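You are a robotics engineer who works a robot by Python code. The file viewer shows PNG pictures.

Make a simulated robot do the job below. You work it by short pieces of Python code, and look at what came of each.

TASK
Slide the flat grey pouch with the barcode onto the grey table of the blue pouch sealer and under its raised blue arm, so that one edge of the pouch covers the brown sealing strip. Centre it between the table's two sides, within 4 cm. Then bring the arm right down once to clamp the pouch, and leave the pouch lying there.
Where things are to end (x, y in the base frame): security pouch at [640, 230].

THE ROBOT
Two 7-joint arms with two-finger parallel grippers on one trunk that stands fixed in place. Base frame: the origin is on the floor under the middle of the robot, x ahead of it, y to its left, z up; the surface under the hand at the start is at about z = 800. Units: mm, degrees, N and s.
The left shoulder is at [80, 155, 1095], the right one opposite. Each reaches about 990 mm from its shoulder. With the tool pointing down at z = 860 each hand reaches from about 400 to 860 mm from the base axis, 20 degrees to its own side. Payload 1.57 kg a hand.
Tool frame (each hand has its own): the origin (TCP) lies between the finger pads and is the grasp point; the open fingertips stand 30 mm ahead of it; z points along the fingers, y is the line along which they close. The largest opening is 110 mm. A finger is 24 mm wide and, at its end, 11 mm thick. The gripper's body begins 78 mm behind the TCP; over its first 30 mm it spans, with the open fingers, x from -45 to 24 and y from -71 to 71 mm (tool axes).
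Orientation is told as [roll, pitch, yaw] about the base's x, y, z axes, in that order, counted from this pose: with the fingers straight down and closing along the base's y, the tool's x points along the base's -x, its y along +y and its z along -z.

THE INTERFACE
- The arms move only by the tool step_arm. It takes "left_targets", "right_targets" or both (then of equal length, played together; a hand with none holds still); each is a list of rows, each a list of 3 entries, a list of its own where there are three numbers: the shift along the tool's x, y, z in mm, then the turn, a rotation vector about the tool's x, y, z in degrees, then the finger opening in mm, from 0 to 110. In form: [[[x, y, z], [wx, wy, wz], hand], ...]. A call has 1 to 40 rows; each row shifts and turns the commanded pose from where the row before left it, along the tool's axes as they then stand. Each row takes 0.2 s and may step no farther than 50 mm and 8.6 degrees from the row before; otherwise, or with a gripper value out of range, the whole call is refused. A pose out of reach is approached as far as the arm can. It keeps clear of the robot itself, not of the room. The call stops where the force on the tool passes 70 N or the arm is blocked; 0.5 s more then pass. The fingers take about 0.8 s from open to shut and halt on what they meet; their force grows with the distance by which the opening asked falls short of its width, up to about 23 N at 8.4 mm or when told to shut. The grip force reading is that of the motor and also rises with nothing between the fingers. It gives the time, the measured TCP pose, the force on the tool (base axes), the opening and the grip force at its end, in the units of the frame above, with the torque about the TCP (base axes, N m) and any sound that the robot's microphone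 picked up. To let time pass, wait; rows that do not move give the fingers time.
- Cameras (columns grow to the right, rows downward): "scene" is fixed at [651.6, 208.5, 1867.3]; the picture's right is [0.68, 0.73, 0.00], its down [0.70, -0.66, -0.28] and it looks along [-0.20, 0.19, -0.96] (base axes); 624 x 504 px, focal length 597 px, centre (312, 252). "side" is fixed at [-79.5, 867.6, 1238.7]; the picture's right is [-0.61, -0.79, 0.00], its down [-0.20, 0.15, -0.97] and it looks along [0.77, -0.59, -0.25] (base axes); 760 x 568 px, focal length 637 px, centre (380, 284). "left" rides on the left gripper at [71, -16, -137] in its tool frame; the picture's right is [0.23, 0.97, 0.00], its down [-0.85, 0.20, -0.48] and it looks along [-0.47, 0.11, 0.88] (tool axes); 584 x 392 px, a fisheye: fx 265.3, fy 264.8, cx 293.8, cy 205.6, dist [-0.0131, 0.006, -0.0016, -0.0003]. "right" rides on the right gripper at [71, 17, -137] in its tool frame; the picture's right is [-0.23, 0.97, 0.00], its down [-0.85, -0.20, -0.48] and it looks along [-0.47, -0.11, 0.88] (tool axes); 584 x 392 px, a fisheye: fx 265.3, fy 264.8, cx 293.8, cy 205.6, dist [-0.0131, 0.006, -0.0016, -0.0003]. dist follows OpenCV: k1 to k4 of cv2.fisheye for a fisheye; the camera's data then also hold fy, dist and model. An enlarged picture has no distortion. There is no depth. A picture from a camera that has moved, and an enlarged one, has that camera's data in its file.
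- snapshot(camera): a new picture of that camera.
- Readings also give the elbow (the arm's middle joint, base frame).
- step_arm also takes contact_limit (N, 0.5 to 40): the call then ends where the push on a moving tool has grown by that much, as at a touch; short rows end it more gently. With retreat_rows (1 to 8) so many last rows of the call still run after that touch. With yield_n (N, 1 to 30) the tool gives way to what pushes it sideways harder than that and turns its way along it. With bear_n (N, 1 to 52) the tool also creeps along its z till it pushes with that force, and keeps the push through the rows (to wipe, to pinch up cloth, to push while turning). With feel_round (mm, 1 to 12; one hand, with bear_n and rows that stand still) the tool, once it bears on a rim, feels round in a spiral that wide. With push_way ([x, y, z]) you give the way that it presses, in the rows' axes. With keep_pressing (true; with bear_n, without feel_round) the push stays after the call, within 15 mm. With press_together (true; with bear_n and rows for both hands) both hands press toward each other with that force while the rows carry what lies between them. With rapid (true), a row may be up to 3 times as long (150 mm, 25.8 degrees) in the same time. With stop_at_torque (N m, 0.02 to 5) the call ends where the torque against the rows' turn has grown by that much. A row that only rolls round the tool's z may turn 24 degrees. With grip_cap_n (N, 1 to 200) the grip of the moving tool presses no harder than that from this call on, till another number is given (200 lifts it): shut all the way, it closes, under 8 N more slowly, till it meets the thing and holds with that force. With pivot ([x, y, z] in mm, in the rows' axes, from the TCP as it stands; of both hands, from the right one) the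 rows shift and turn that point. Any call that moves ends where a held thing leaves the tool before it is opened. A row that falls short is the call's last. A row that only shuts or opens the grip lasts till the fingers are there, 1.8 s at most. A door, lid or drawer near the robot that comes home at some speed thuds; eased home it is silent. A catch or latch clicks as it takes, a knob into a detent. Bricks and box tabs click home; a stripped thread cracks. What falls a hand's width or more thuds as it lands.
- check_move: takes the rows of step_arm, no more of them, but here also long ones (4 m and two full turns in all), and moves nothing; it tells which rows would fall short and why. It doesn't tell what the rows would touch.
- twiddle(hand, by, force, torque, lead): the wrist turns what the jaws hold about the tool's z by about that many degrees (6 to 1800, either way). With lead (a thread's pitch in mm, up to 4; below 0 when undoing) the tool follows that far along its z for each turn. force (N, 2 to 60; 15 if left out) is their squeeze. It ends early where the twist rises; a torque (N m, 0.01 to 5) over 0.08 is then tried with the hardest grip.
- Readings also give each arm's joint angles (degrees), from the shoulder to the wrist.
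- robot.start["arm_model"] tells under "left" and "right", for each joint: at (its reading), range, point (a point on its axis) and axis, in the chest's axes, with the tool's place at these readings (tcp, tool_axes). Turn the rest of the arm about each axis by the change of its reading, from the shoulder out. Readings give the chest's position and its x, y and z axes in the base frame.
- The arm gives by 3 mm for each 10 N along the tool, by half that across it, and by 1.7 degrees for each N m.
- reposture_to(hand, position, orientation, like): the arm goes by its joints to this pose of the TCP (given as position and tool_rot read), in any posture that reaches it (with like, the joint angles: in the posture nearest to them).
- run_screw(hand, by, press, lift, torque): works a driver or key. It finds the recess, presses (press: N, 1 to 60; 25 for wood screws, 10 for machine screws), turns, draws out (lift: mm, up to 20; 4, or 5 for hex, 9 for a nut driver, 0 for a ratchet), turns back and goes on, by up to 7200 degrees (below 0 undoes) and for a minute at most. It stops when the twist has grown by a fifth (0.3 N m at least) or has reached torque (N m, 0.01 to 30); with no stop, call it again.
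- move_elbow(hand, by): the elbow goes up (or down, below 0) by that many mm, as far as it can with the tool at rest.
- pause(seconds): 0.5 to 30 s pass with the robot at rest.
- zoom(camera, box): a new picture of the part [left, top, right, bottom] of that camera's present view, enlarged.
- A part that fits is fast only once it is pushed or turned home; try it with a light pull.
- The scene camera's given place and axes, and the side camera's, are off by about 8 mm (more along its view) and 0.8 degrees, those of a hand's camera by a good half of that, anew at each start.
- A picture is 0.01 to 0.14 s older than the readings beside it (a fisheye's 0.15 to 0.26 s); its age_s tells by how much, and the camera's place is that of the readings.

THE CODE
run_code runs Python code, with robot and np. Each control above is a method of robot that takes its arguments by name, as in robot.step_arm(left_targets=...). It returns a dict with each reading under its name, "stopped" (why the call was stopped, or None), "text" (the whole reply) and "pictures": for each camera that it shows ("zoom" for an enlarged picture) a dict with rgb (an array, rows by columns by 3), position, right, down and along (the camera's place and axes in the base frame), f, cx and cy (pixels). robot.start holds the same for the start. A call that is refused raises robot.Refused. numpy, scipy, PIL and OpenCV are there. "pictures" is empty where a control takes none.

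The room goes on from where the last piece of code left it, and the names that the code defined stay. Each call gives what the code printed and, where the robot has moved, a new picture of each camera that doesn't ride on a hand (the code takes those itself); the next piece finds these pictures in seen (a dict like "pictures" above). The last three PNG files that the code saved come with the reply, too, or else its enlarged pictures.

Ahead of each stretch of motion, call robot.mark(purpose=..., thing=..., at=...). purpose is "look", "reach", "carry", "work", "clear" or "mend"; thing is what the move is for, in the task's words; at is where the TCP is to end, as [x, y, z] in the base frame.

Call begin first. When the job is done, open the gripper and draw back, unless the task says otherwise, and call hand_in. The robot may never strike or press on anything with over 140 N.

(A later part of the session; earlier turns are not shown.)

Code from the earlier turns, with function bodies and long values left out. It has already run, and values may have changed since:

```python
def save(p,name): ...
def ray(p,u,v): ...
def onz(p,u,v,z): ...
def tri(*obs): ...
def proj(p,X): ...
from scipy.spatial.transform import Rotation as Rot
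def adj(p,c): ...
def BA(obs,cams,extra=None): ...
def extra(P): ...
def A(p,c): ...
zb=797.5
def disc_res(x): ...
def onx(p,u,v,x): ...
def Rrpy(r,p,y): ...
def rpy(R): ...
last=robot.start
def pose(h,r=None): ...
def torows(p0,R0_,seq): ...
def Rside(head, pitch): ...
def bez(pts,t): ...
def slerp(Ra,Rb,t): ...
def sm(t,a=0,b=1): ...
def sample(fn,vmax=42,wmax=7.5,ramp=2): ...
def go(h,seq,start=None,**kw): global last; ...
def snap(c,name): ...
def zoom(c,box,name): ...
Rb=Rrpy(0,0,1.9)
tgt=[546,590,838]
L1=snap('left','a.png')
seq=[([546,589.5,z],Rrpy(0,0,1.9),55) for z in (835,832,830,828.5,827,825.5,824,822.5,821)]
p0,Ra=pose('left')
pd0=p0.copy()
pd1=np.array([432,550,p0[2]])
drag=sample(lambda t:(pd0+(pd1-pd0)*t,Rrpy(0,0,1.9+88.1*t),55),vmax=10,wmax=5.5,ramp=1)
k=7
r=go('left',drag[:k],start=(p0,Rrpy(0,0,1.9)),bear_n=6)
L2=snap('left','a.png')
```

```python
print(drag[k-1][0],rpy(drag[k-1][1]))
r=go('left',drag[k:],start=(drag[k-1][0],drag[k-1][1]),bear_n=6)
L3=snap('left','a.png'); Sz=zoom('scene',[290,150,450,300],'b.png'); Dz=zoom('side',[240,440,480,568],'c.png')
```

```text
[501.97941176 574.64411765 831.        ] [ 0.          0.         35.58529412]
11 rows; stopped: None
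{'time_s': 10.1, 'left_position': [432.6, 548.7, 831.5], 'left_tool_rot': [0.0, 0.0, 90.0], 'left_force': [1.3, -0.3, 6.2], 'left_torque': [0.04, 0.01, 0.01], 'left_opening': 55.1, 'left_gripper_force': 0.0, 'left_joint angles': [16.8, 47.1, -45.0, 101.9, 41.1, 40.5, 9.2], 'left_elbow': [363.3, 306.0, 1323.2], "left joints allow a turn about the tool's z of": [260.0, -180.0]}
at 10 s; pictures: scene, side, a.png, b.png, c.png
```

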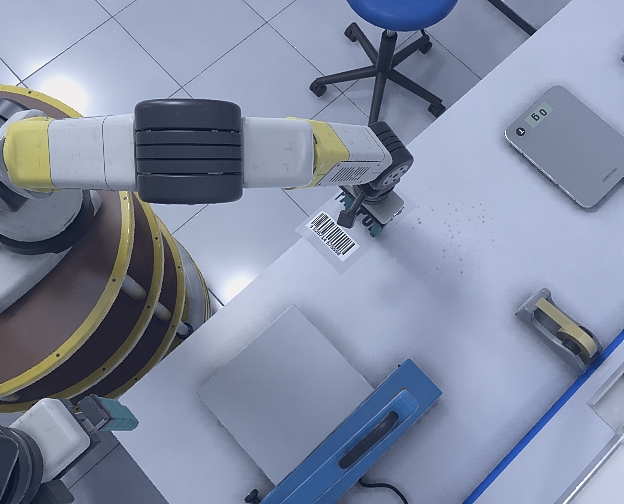

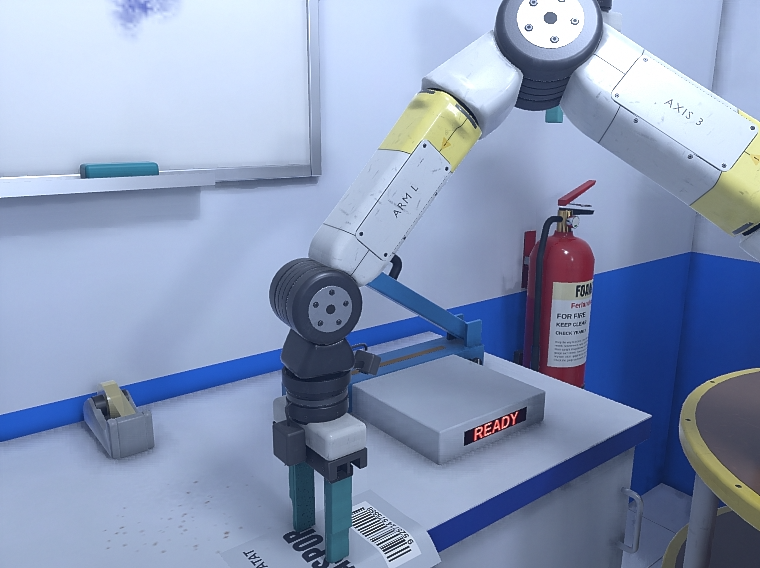

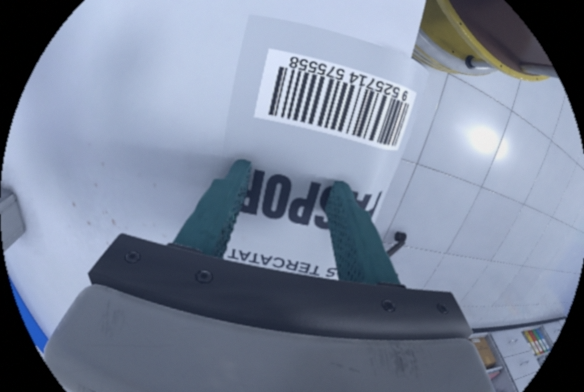

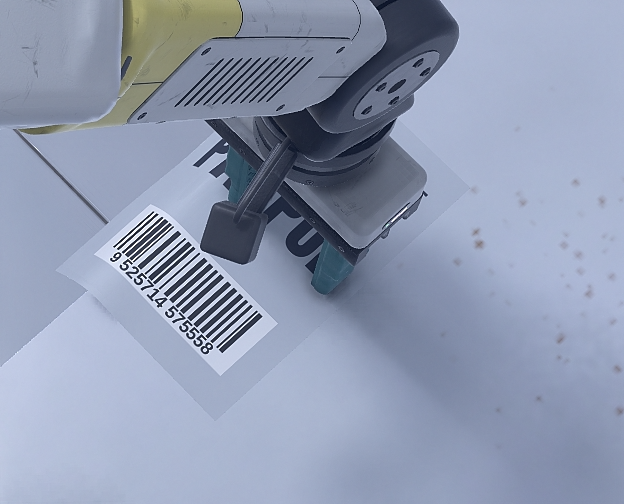

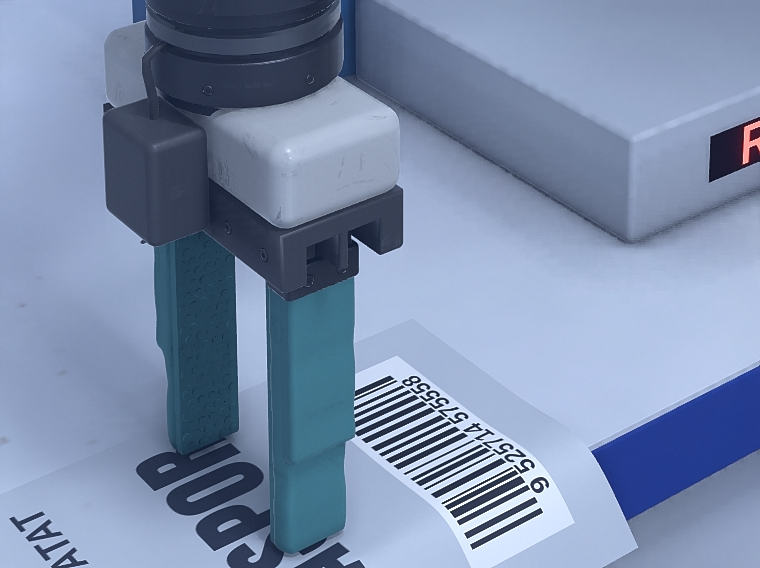

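```python
print('flap corner',tri((A(Dz,'side'),638,546),(A(Sz,'scene'),56,271)))
print('flat corner',tri((A(Dz,'side'),412,319),(A(Sz,'scene'),216,421)), onz(L3,249,15,801).round(1))
print('label corner',tri((A(Dz,'side'),574,524),(A(Sz,'scene'),95,254)))
print('label corner flat',tri((A(Dz,'side'),397,356),(A(Sz,'scene'),221,375)))
print('bench edge',onz(L3,426,0,801).round(1),onz(L3,413,50,801).round(1), onz(L2,470,135,801).round(1), onz(L2,523,330,801).round(1))
print(robot.pause.__doc__)
Lz=zoom('left',[330,0,480,260],'a.png'); Dz2=zoom('side',[380,490,470,568],'b.png'); Rz=zoom('right',[440,10,540,110],'c.png')
```

```text
flap corner (array([356.4, 444.6, 772.5]), [0.0, 0.0])
flat corner (array([487. , 445.1, 796.9]), [0.1, 0.1]) [484.7 447.2 801. ]
label corner (array([367.2, 465.2, 784.5]), [0.1, 0.1])
label corner flat (array([469.9, 465.2, 797.2]), [0.2, 0.2])
bench edge [380.7 401.3 801. ] [381.  440.4 801. ] [376.4 629.  801. ] [ 370.3 1066.1  801. ]
None
at 10 s; pictures: a.png, b.png, c.png
```

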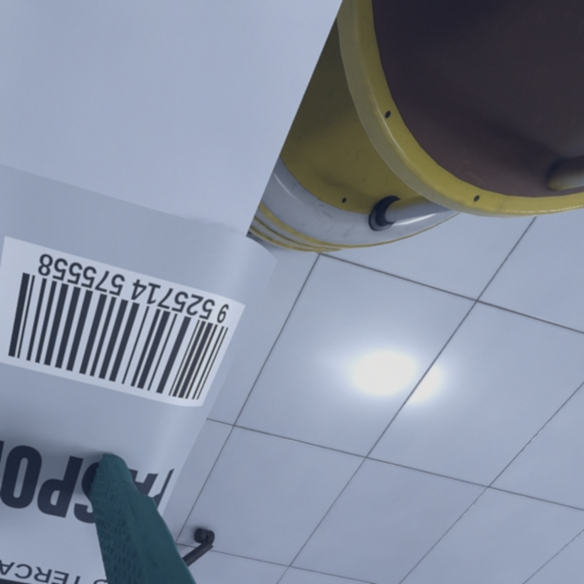

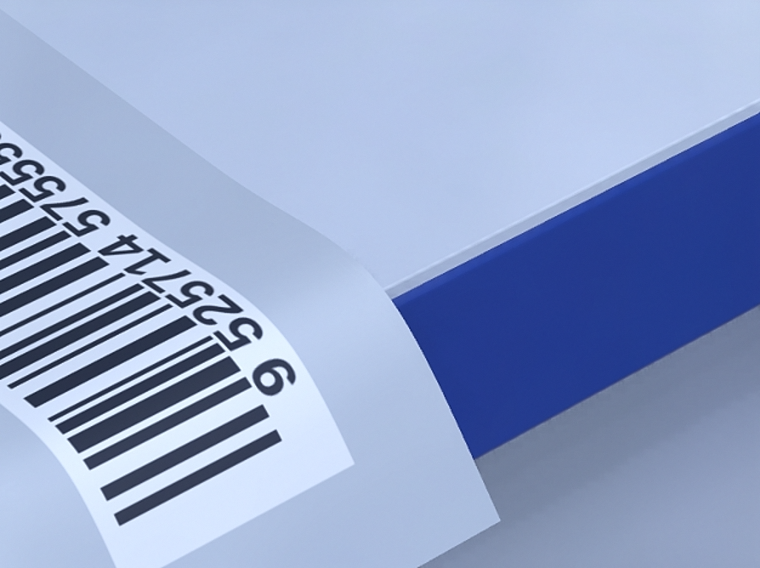

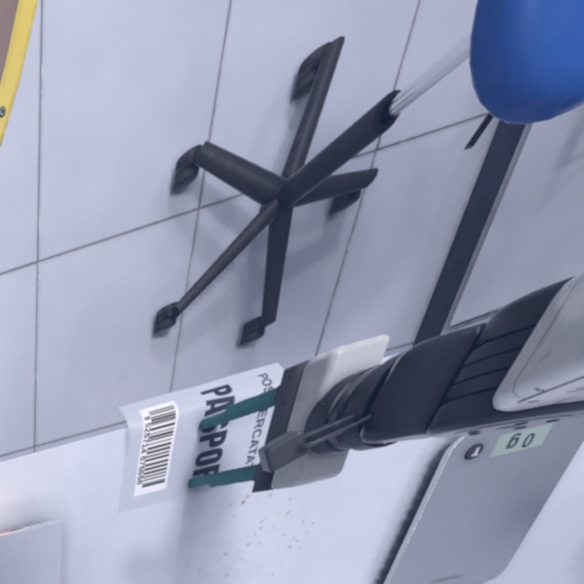

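```python
last=robot.pause(seconds=0.5); print({k:last[k] for k in last if k.startswith('left')})
```

```text
{'left_position': [432.4, 548.7, 831.5], 'left_tool_rot': [0.0, 0.0, 90.1], 'left_force': [1.0, -0.4, 6.6], 'left_mean force': [1.38, 0.18, 5.77], 'left_torque': [0.0, 0.02, 0.0], 'left_opening': 55.2, 'left_gripper_force': 0.1, 'left_joint angles': [16.8, 47.0, -45.0, 101.9, 41.1, 40.5, 9.2], 'left_elbow': [365.1, 308.7, 1318.1]}
at 11 s; pictures: scene, side
```

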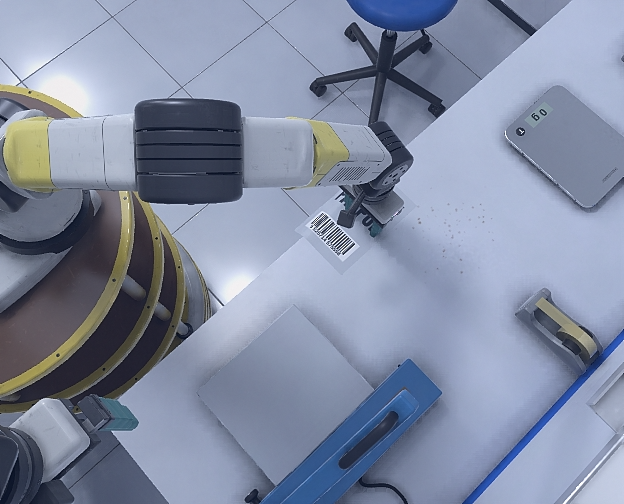

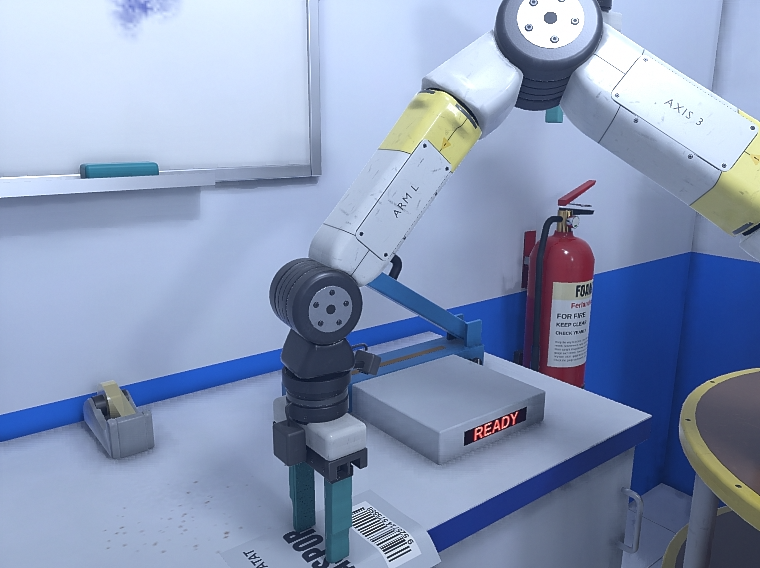

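```python
p0,Ra=pose('left')
fn=lambda t:(bez([p0,p0+[0,0,45],[330,547,880],[308,547,830],[312,547,798]],t),Rside(0,90*(1-sm(t,0.05,1))),55+21*sm(t,0.2,0.8))
swing=sample(fn,vmax=25,wmax=7.5,ramp=2)
def clear_xz(p,R,o):
    d=[]
    for sy in(1,-1):
        for yy,zz in[(o/2,30),(o/2+11,30),(o/2+18,-10),(71,-78)]:
            q=p+R@[0,sy*yy,zz]
            d1=np.hypot(max(380-q[0],0),max(q[2]-801,0))
            d2=min(np.hypot(q[0]-x,q[2]-z) for x,z in zip(np.linspace(382,354,10),np.linspace(803,776,10)))
            d.append(min(d1,d2))
    return round(min(d),1)
print([clear_xz(*s) for s in swing])
print(robot.check_move(left_targets=torows(p0,Ra,swing))['text'])
robot.mark(purpose='reach',thing='security pouch',at=[345,547,799])
go('left',swing[:1])
Sz2=zoom('scene',[290,150,450,300],'b.png'); Dz3=zoom('side',[380,490,470,568],'c.png')
```

```text
[np.float64(8.6), np.float64(17.9), np.float64(23.0), np.float64(24.4), np.float64(26.7), np.float64(29.0), np.float64(29.8), np.float64(28.9), np.float64(26.2), np.float64(22.6), np.float64(19.5), np.float64(17.5), np.float64(14.5), np.float64(15.5), np.float64(20.0)]
every row is in reach
1 rows; stopped: None
{'time_s': 11.2, 'left_position': [430.8, 549.1, 836.4], 'left_tool_rot': [0.0, 0.0, 90.1], 'left_force': [0.0, -0.6, 0.3], 'left_torque': [0.01, -0.01, 0.03], 'left_opening': 55.0, 'left_gripper_force': 0.1, 'left_joint angles': [16.5, 46.3, -45.4, 102.4, 40.6, 40.8, 9.3], 'left_elbow': [362.6, 305.3, 1321.3], "left joints allow a turn about the tool's z of": [260.0, -180.0]}
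at 11 s; pictures: scene, side, b.png, c.png
```

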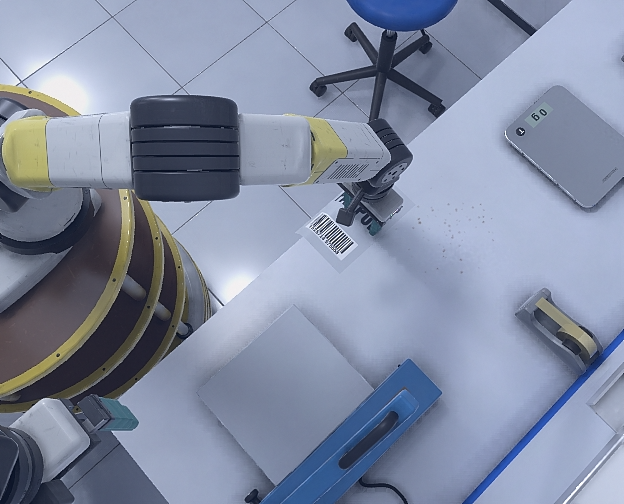

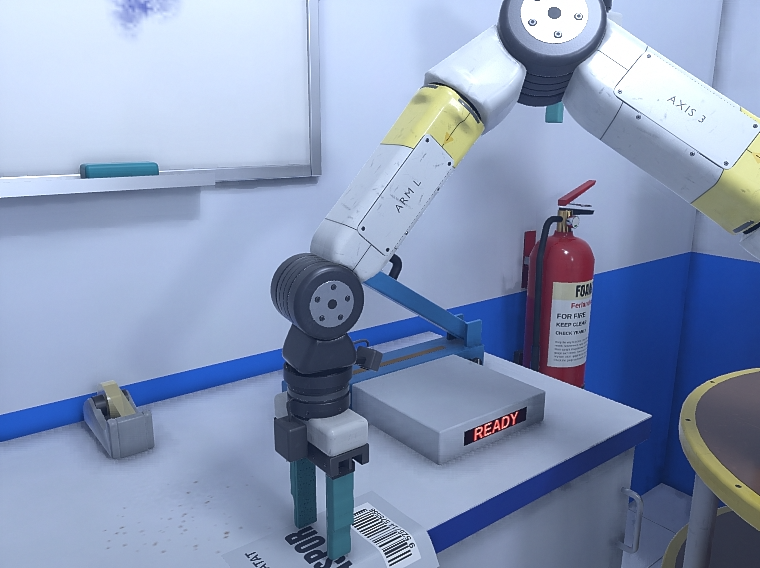

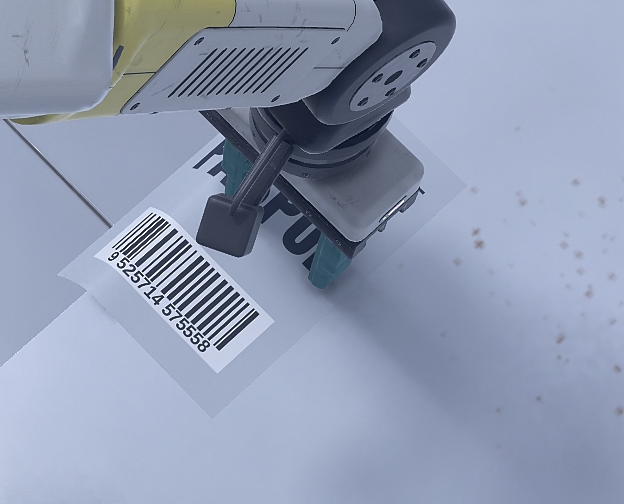

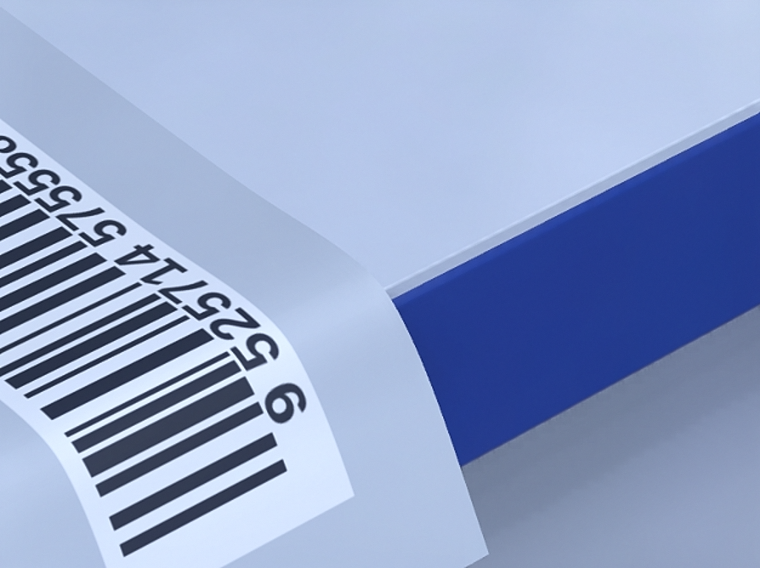

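```python
import time
print('flap corner',tri((A(Dz3,'side'),488,553),(A(Sz2,'scene'),58,275)), onz(A(Sz2,'scene'),213,418,797))
rr=robot.zoom(camera='side',box=[380,490,470,568]); print(rr.get('time_s')); Dz4=rr['pictures']['zoom']; save(Dz4,'a.png')
last=robot.pause(seconds=0.5); print(last['time_s'],last['left_position'])
Dz5=zoom('side',[380,490,470,568],'b.png')
```

```text
flap corner (array([357.5, 445.4, 765.9]), [0.3, 0.3]) [484.68342567 445.09613953 797.        ]
None
12.1 [430.8, 549.3, 836.3]
at 12 s; pictures: scene, side, a.png, b.png
```

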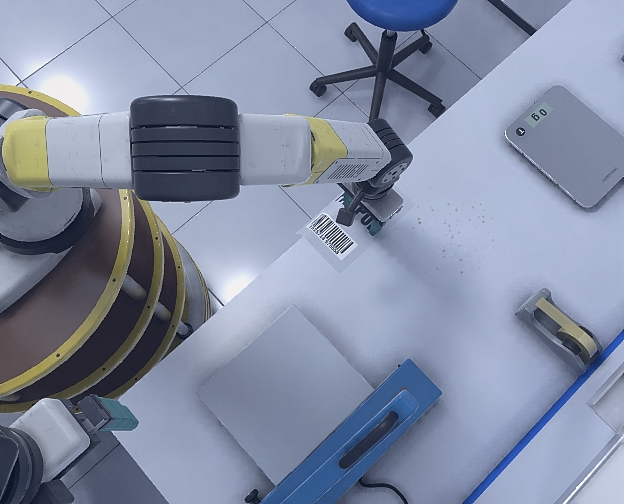

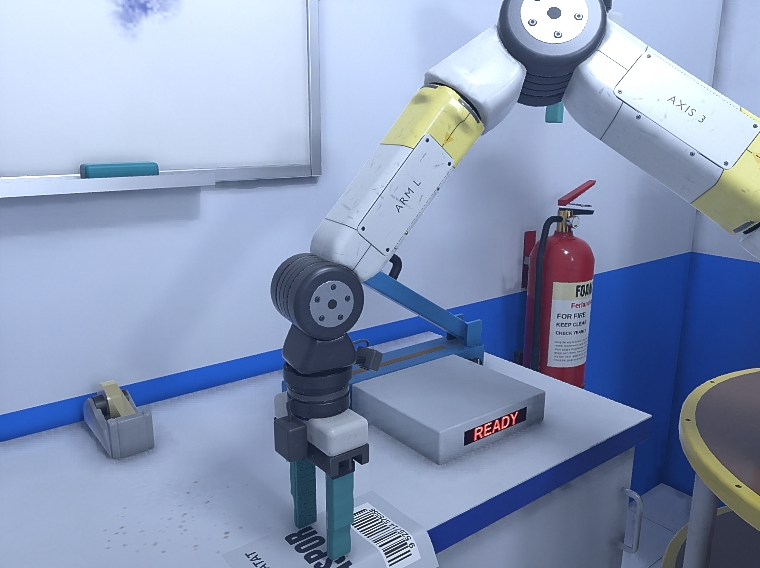

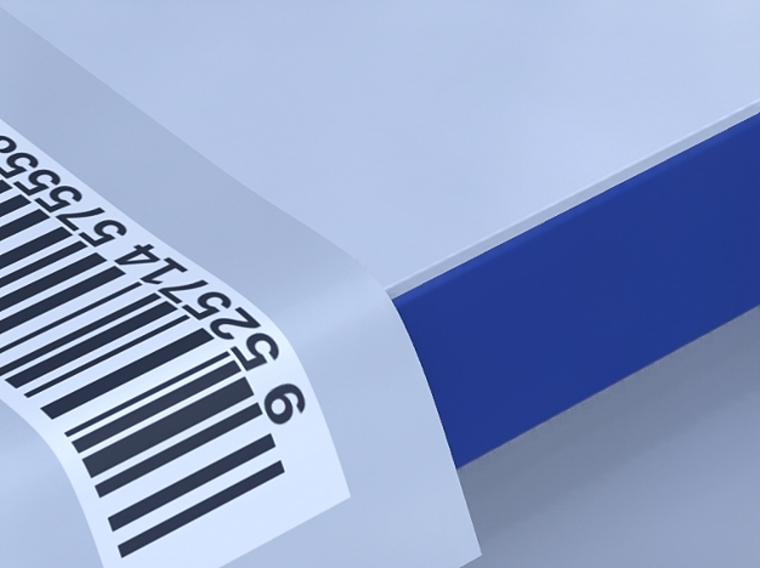

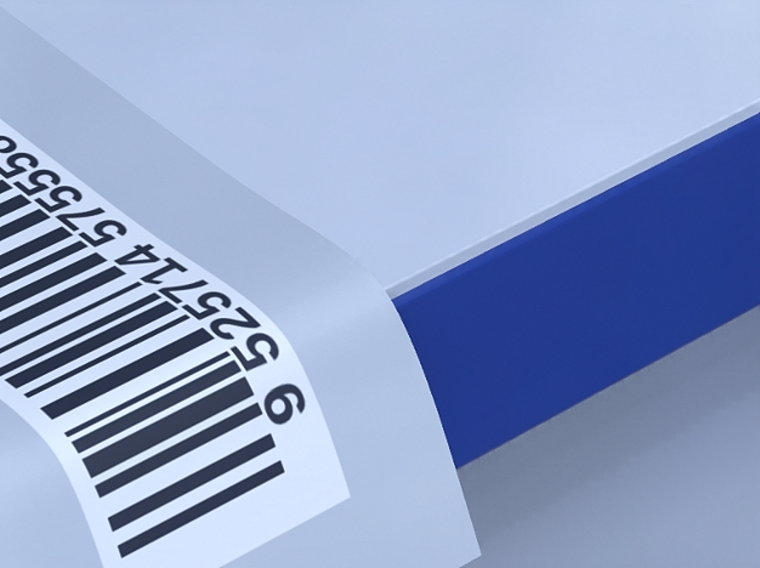

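```python
p0,Ra=pose('left')
pre=np.array([309,547,783.])
fn=lambda t:(bez([p0,p0+[-5,0,40],[330,547,885],[298,547,825],pre],t),Rside(0,90-102*sm(t,0.0,1)),55+17*sm(t,0.2,0.8))
swing=sample(fn,vmax=25,wmax=7.8,ramp=2)
print([float(clear_xz(*s)) for s in swing])
c=robot.check_move(left_targets=torows(p0,Ra,swing+[([343,547,790],Rside(0,-12),72),([345,547,950],Rside(0,5),0)]))['text']; print(c)
if 'every row is in reach' in c:
    go('left',swing)
    L4=snap('left','a.png'); Lz=zoom('left',[170,60,420,280],'b.png'); Sz=zoom('scene',[270,140,430,290],'c.png')
```

```text
[12.5, 18.3, 21.7, 23.6, 24.6, 26.1, 27.5, 26.4, 24.4, 21.5, 17.9, 14.1, 12.3, 12.0, 17.5, 23.4]
every row is in reach
16 rows; stopped: None
{'time_s': 15.5, 'left_position': [310.3, 548.4, 783.0], 'left_tool_rot': [-102.3, 0.4, 89.8], 'left_force': [0.1, -1.1, -0.4], 'left_torque': [0.0, -0.05, -0.01], 'left_opening': 71.2, 'left_gripper_force': 0.1, 'left_joint angles': [96.0, 77.2, 5.5, 100.5, 83.5, 97.1, -96.3], 'left_elbow': [41.0, 550.2, 1080.8], "left joints allow a turn about the tool's z of": [90.0, -260.0]}
at 16 s; pictures: scene, side, a.png, b.png, c.png
```

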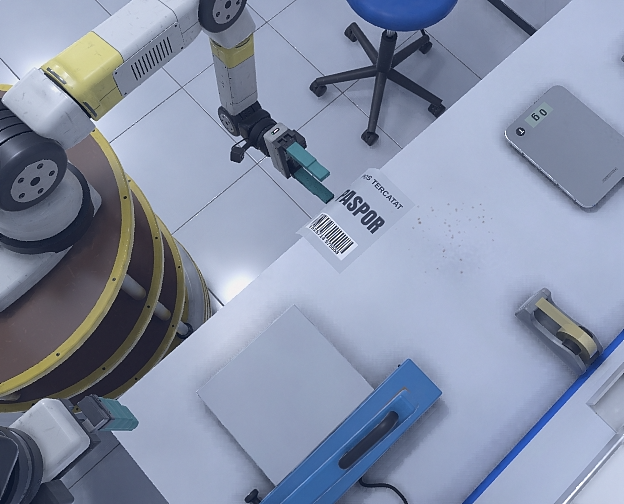

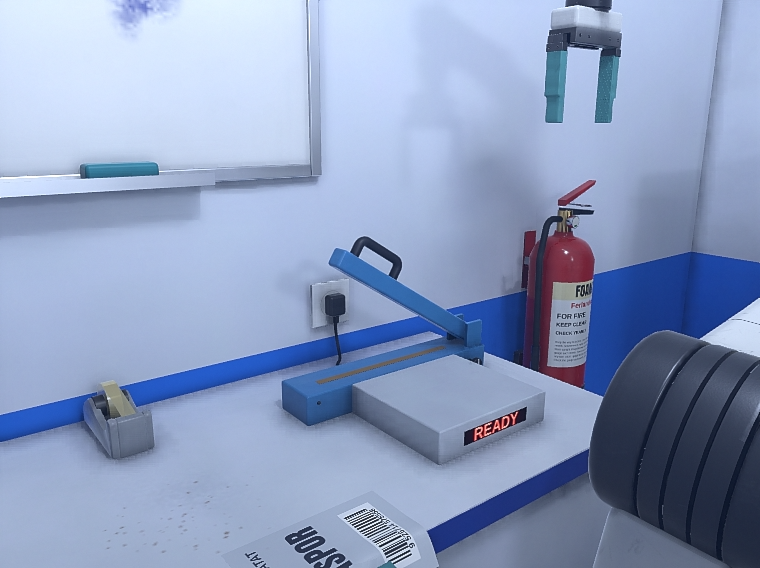

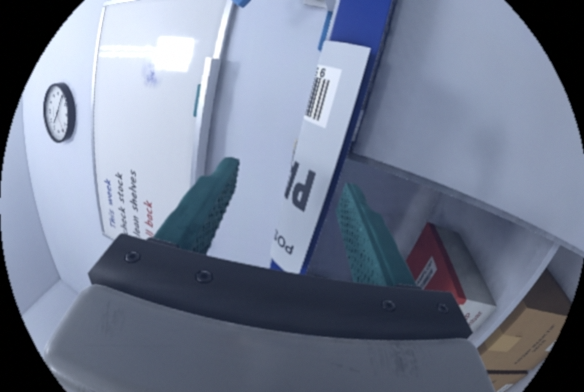

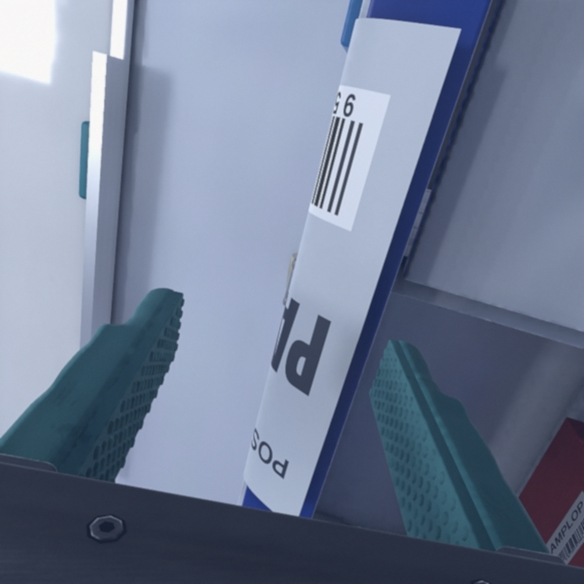

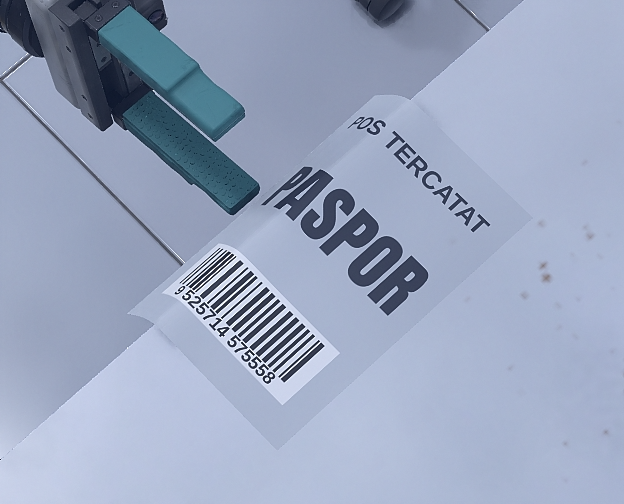

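```python
p,R=pose('left'); o=last['left_opening']; a=A(Sz,'scene')
for nm,yy,uvs in[('lower inner',o/2,[(231,213),(259,188)]),('upper inner',-o/2,[(217,141),(245,116)])]:
    for sx,uv in zip((12,-12),uvs):
        q=p+R@[sx,yy,30]; print(nm,q.round(1),proj(a,q).round(1),'seen at',onz(a,*uv,q[2]-3.5).round(1))
print('edge',onz(a,0,462,797.5).round(1),onz(a,155,323,797.5).round(1),onz(a,412,98,797.5).round(1),onz(a,524,0,797.5).round(1))
print('flap corner',tri((a,128,313),(Lz,461,29)))
print('flap mid',onz(a,258,200,766).round(1))
for uv in [(461,29),(385,262),(300,515)]: print('tip',onx(Lz,*uv,358).round(1))
for uv in [(491,0),(395,280),(312,517),(372,0),(244,500)]: print('face',onx(Lz,*uv,381).round(1))
print('pouch flat corners',onz(a,277,451,797).round(1),onz(a,534,217,797).round(1))
```

```text
lower inner [347.2 536.1 754.7] [227.  203.5] seen at [352.2 534.6 751.2]
lower inner [347.2 560.1 754.5] [256.4 178. ] seen at [352.  557.9 751. ]
upper inner [332.  536.6 824.3] [211.9 139.1] seen at [333.8 539.  820.8]
upper inner [332.1 560.6 824.1] [242.9 112.5] seen at [333.4 561.1 820.6]
edge [384.1 328.5 797.5] [383.3 445.1 797.5] [384.3 647.3 797.5] [384.8 739.8 797.5]
flap corner (array([360.3, 445.5, 765.3]), [0.8, 0.8])
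flap mid [361.  547.7 766. ]
tip [358.  446.7 765.5]
tip [358.  517.8 765. ]
tip [358.  642.6 765.4]
face [381.  433.6 758.6]
face [381.  528.5 758.2]
face [381.  661.5 758.4]
face [381. 441. 796.]
face [381.  665.5 796. ]
pouch flat corners [483.2 444.  797. ] [483.8 646.3 797. ]
at 16 s; pictures: none, as the robot has not moved
```

```python
p0,Ra=pose('left'); Rg=Rside(0,-12); zt=Rg[:,2]
b=np.array([p0[0],546.5,p0[2]])
seq=[(b+zt*d,Rg,o) for d,o in[(8,71),(19,71),(27,71),(30,71),(30,60),(30,48),(30.3,36),(31,24),(32,16)]]
go('left',seq)
Lz=zoom('left',[200,80,400,260],'b.png'); Sz=zoom('scene',[290,150,420,280],'c.png')
```

```text
9 rows; stopped: None
{'time_s': 18.2, 'left_position': [339.5, 544.9, 789.6], 'left_tool_rot': [-101.9, -0.2, 89.8], 'left_force': [0.2, 0.1, 0.2], 'left_torque': [-0.01, -0.01, -0.03], 'left_opening': 15.9, 'left_gripper_force': 0.0, 'left_joint angles': [93.8, 76.3, 7.4, 101.9, 86.1, 94.8, -97.2], 'left_elbow': [60.9, 547.4, 1090.0], "left joints allow a turn about the tool's z of": [70.0, -260.0]}
at 18 s; pictures: scene, side, b.png, c.png
```

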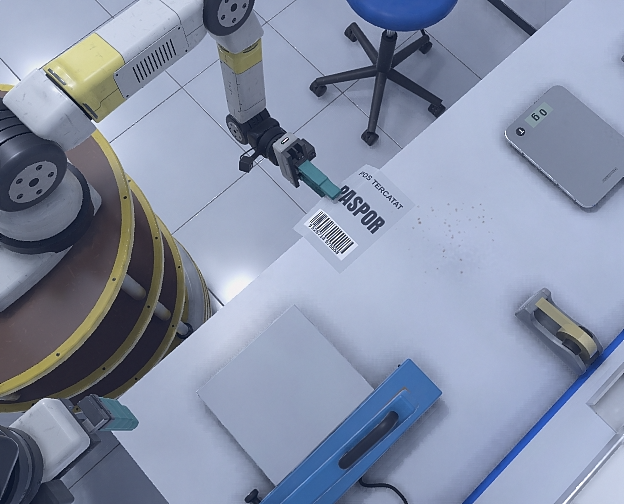

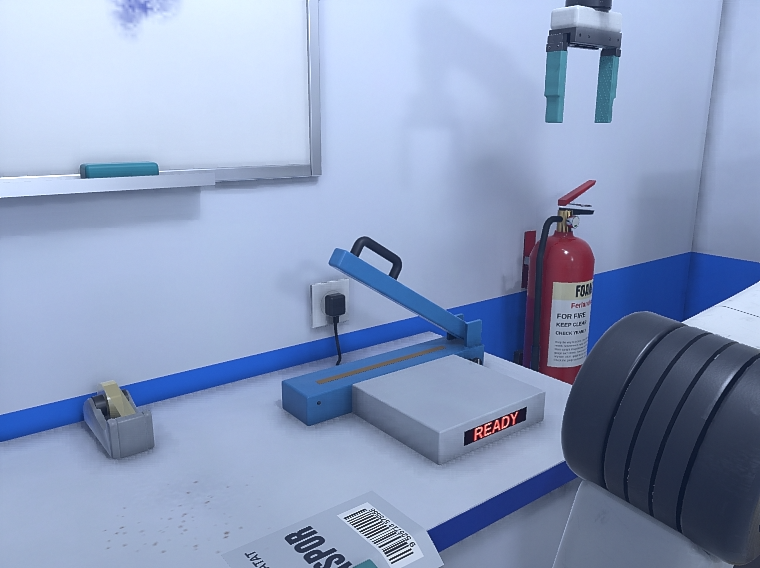

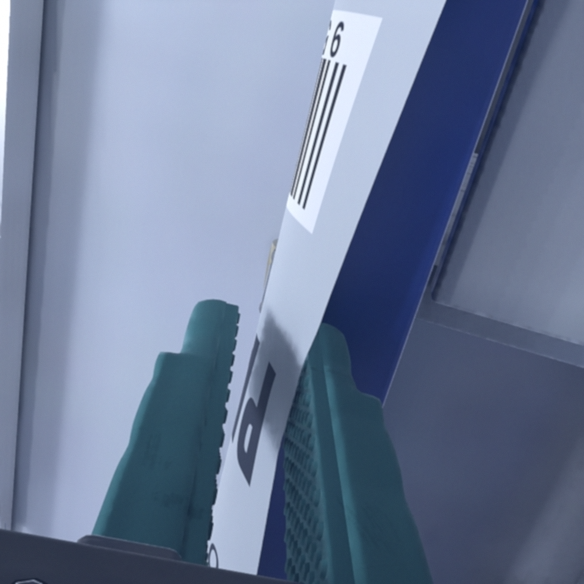

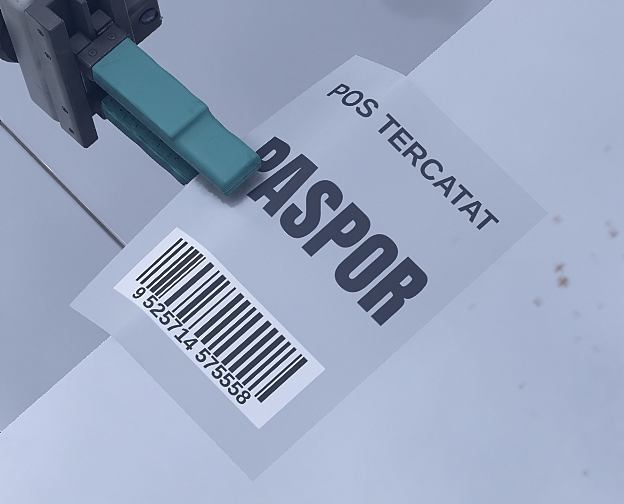

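```python
p0,Ra=pose('left')
g=p0+[2,0.5,2.5]
go('left',[(g,Ra,0),(g,Ra,0),(g,Ra,0)])
Lz=zoom('left',[200,80,400,260],'a.png')
p0,Ra=pose('left')
if last['left_opening']<3 and last['left_gripper_force']>5:
    robot.mark(purpose='carry',thing='security pouch',at=[577,305,880])
    mid=np.array([455,505,975.])
    fn=lambda t:(bez([p0,p0+[0,0,70],[405,545,945],mid],t),Rside(-25*sm(t,0.45,1.0),-12+32*sm(t,0.05,1)),0)
    seq=sample(fn,vmax=22,wmax=6,ramp=2)
    c=robot.check_move(left_targets=torows(p0,Ra,seq+[([560,350,990],Rside(-70,25),0),([577,185,990],Rside(-90,25),0),([577,305,880],Rside(-90,35),0)]))['text']; print(c)
    go('left',seq)
    L5=snap('left','b.png'); Rz=zoom('right',[400,20,540,160],'c.png')
```

```text
3 rows; stopped: None
{'time_s': 19.3, 'left_position': [342.6, 545.0, 792.0], 'left_tool_rot': [-101.9, -0.1, 89.8], 'left_force': [0.6, 0.9, 0.0], 'left_mean force': [-0.47, -0.05, 0.29], 'left_torque': [0.01, 0.0, -0.02], 'left_opening': 1.5, 'left_gripper_force': 22.8, 'left_joint angles': [93.6, 75.9, 7.6, 102.3, 86.4, 94.6, -97.1], 'left_elbow': [60.2, 548.9, 1093.8], "left joints allow a turn about the tool's z of": [70.0, -260.0]}
every row is in reach
13 rows; stopped: None
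{'time_s': 22.6, 'left_position': [456.2, 505.7, 975.5], 'left_tool_rot': [-69.9, 0.2, 65.3], 'left_force': [-1.2, 0.3, 0.2], 'left_torque': [-0.01, -0.04, 0.0], 'left_opening': 1.5, 'left_gripper_force': 22.8, 'left_joint angles': [73.6, 33.8, 5.1, 112.6, 74.1, 68.6, -62.4], 'left_elbow': [155.0, 440.4, 1356.4], "left joints allow a turn about the tool's z of": [110.0, -230.0]}
at 23 s; pictures: scene, side, a.png, b.png, c.png
```

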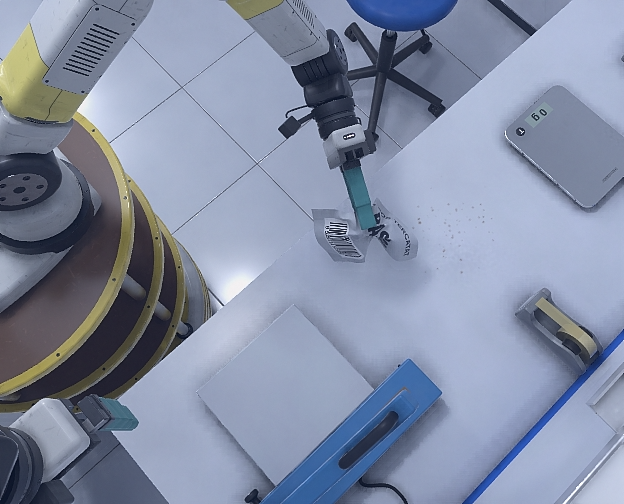

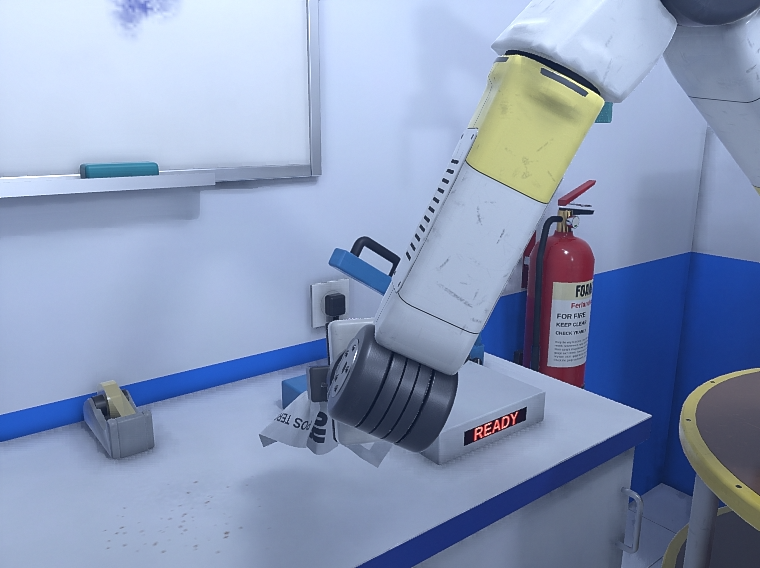

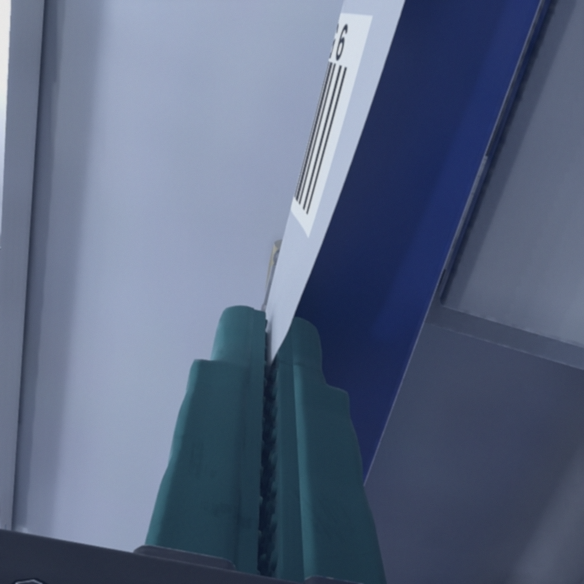

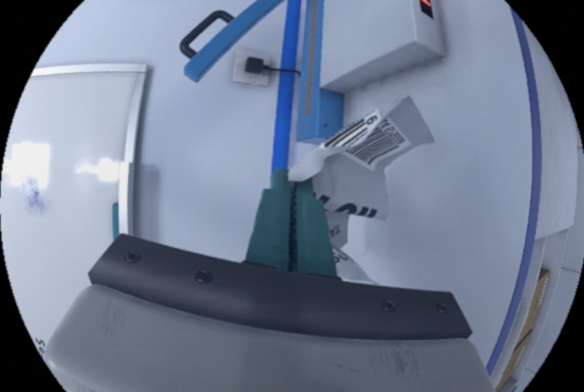

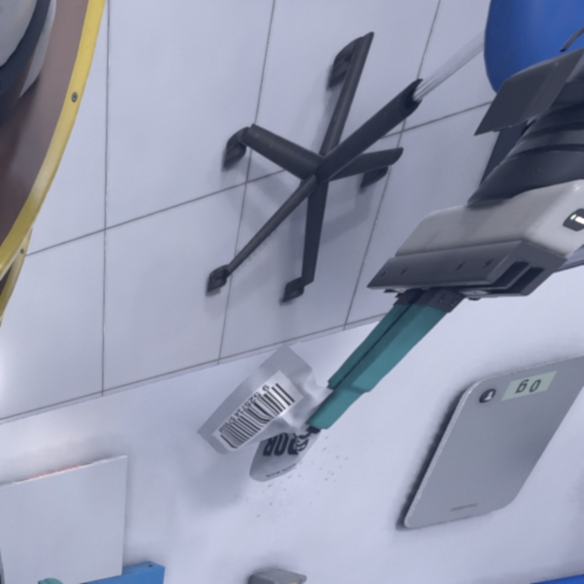

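```python
Lz=zoom('left',[260,80,460,300],'a.png'); Sz=zoom('scene',[300,175,430,290],'b.png'); Dz=zoom('side',[245,370,405,490],'c.png')
```

```text
at 26 s; pictures: a.png, b.png, c.png
```

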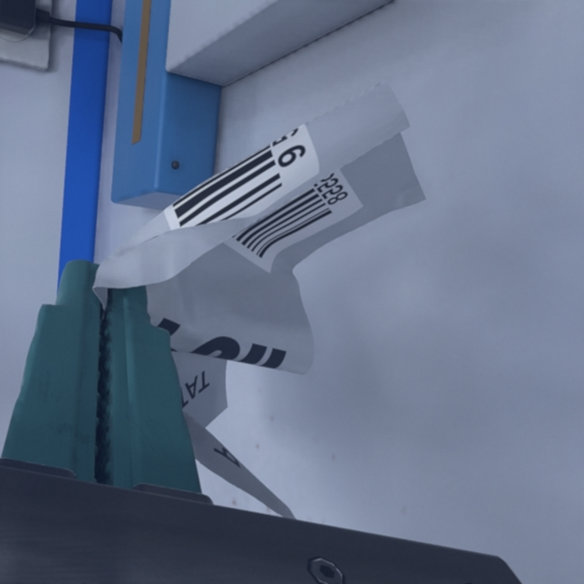

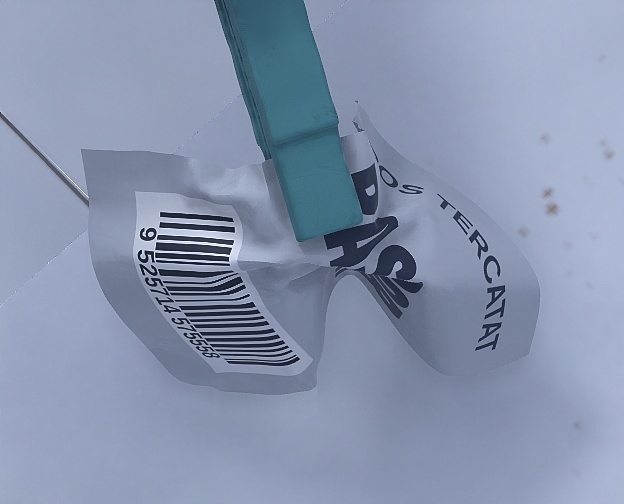

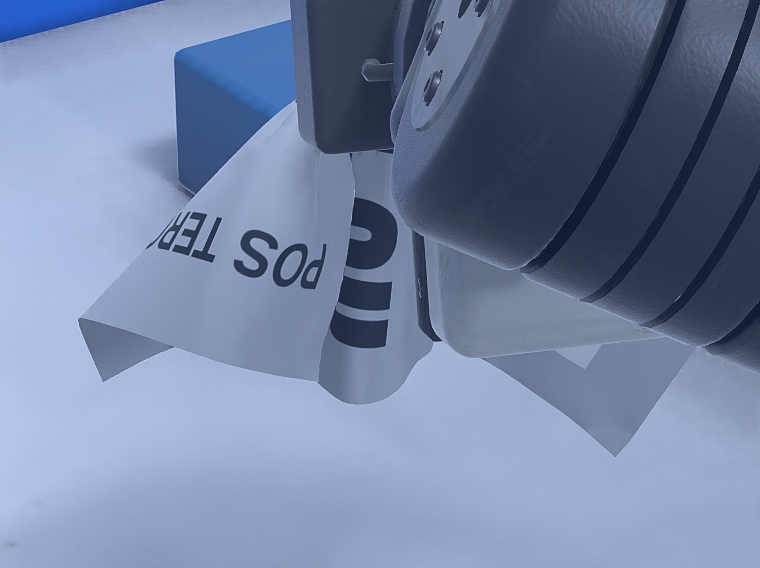

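```python
print(tri((Lz,425,198),(A(Sz,'scene'),315,388)),tri((A(Dz,'side'),104,380),(A(Sz,'scene'),529,353)),tri((Lz,310,370),(A(Dz,'side'),365,403)))
p0,Ra=pose('left')
end=np.array([568,100,950.])
fn=lambda t:(bez([p0,[520,440,1020],[568,290,1015],[568,120,1020],[568,75,1030],end],t),Rside(-24.7-65.3*sm(t,0,0.6),20-5*sm(t,0,0.6)),0)
seq=sample(fn,vmax=34,wmax=7,ramp=3)
for s_ in seq: print(s_[0].round(0),rpy(s_[1]).round(0))
c=robot.check_move(left_targets=torows(p0,Ra,seq+[([574,190,905],Rside(-90,25),0),([580,303,882],Rside(-90,35),0)]))['text']; print(c)
```

```text
(array([495. , 466.6, 821.7]), [22.7, 22.7]) (array([557.2, 550.6, 856.3]), [1.2, 1.2]) (array([479.4, 520.5, 875.3]), [1.6, 1.6])
[461. 500. 979.] [-70.   0.  65.]
[471. 489. 985.] [-70.   0.  64.]
[483. 470. 992.] [-70.   0.  61.]
[498. 443. 999.] [-71.   0.  56.]
[ 510.  415. 1004.] [-71.   0.  49.]
[ 520.  389. 1007.] [-72.   0.  43.]
[ 528.  364. 1010.] [-72.   0.  36.]
[ 535.  339. 1012.] [-73.   0.  29.]
[ 542.  313. 1014.] [-73.   0.  23.]
[ 547.  286. 1015.] [-74.   0.  16.]
[ 553.  255. 1016.] [-74.   0.  10.]
[ 558.  224. 1016.] [-75.   0.   4.]
[ 561.  192. 1016.] [-75.   0.   1.]
[ 564.  160. 1015.] [-75.   0.   0.]
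[ 567.  129. 1010.] [-75.   0.   0.]
[568. 101. 996.] [-75.   0.   0.]
[568.  95. 973.] [-75.   0.   0.]
[568.  98. 958.] [-75.   0.   0.]
[568. 100. 950.] [-75.   0.   0.]
every row is in reach
at 30 s; pictures: scene, side
```

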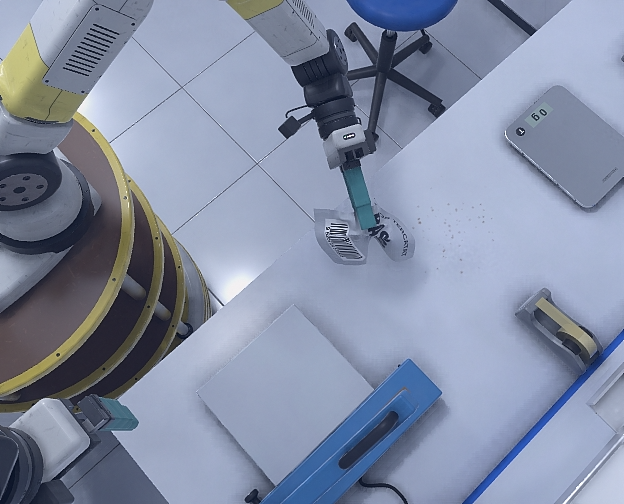

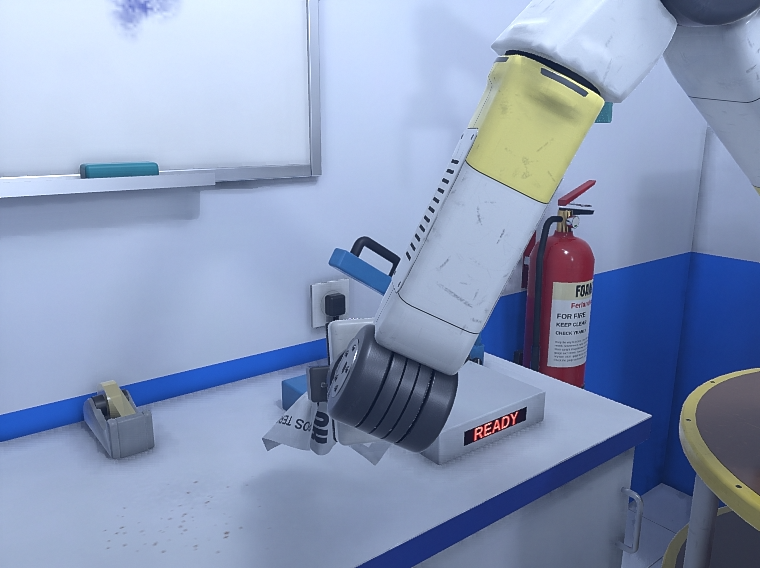

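```python
p0,Ra=pose('left')
o_,d_=ray(Lz,310,370); n_=Ra[:,0]
for off in(10,0,-10,-20):
    X=o_+d_*((p0+n_*off-o_)@n_)/(d_@n_); hd=np.array([np.cos(np.radians(-24.7)),np.sin(np.radians(-24.7)),0]); print(off,X.round(0),'ahead of TCP',round((X-p0)@hd,1))
end=np.array([566,100,935.])
fn=lambda t:(bez([p0,[520,440,995],[566,290,992],[566,120,995],[566,75,1005],end],t),Rside(-24.7-65.3*sm(t,0,0.6),20-5*sm(t,0,0.6)),0)
seq=sample(fn,vmax=32,wmax=7,ramp=3)
c=robot.check_move(left_targets=torows(p0,Ra,seq))['text']; print(c)
if 'every row is in reach' in c:
    go('left',seq)
    Lz=zoom('left',[250,60,460,300],'a.png'); Sz=zoom('scene',[160,350,310,490],'b.png'); Rz=zoom('right',[290,60,430,190],'c.png')
```

```text
10 [420. 511. 936.] ahead of TCP -35.5
0 [437. 514. 919.] ahead of TCP -20.6
-10 [455. 517. 901.] ahead of TCP -5.8
-20 [473. 520. 884.] ahead of TCP 9.1
every row is in reach
19 rows; stopped: None
{'time_s': 37.3, 'left_position': [564.9, 100.1, 932.9], 'left_tool_rot': [-74.9, 0.2, -0.4], 'left_force': [-1.2, 0.0, 0.7], 'left_torque': [0.03, 0.05, -0.02], 'left_opening': 1.5, 'left_gripper_force': 22.6, 'left_joint angles': [36.2, 51.7, 19.8, 102.8, 48.5, 67.6, -56.2], 'left_elbow': [351.8, 370.5, 1279.3], "left joints allow a turn about the tool's z of": [200.0, -240.0]}
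at 38 s; pictures: scene, side, a.png, b.png, c.png
```

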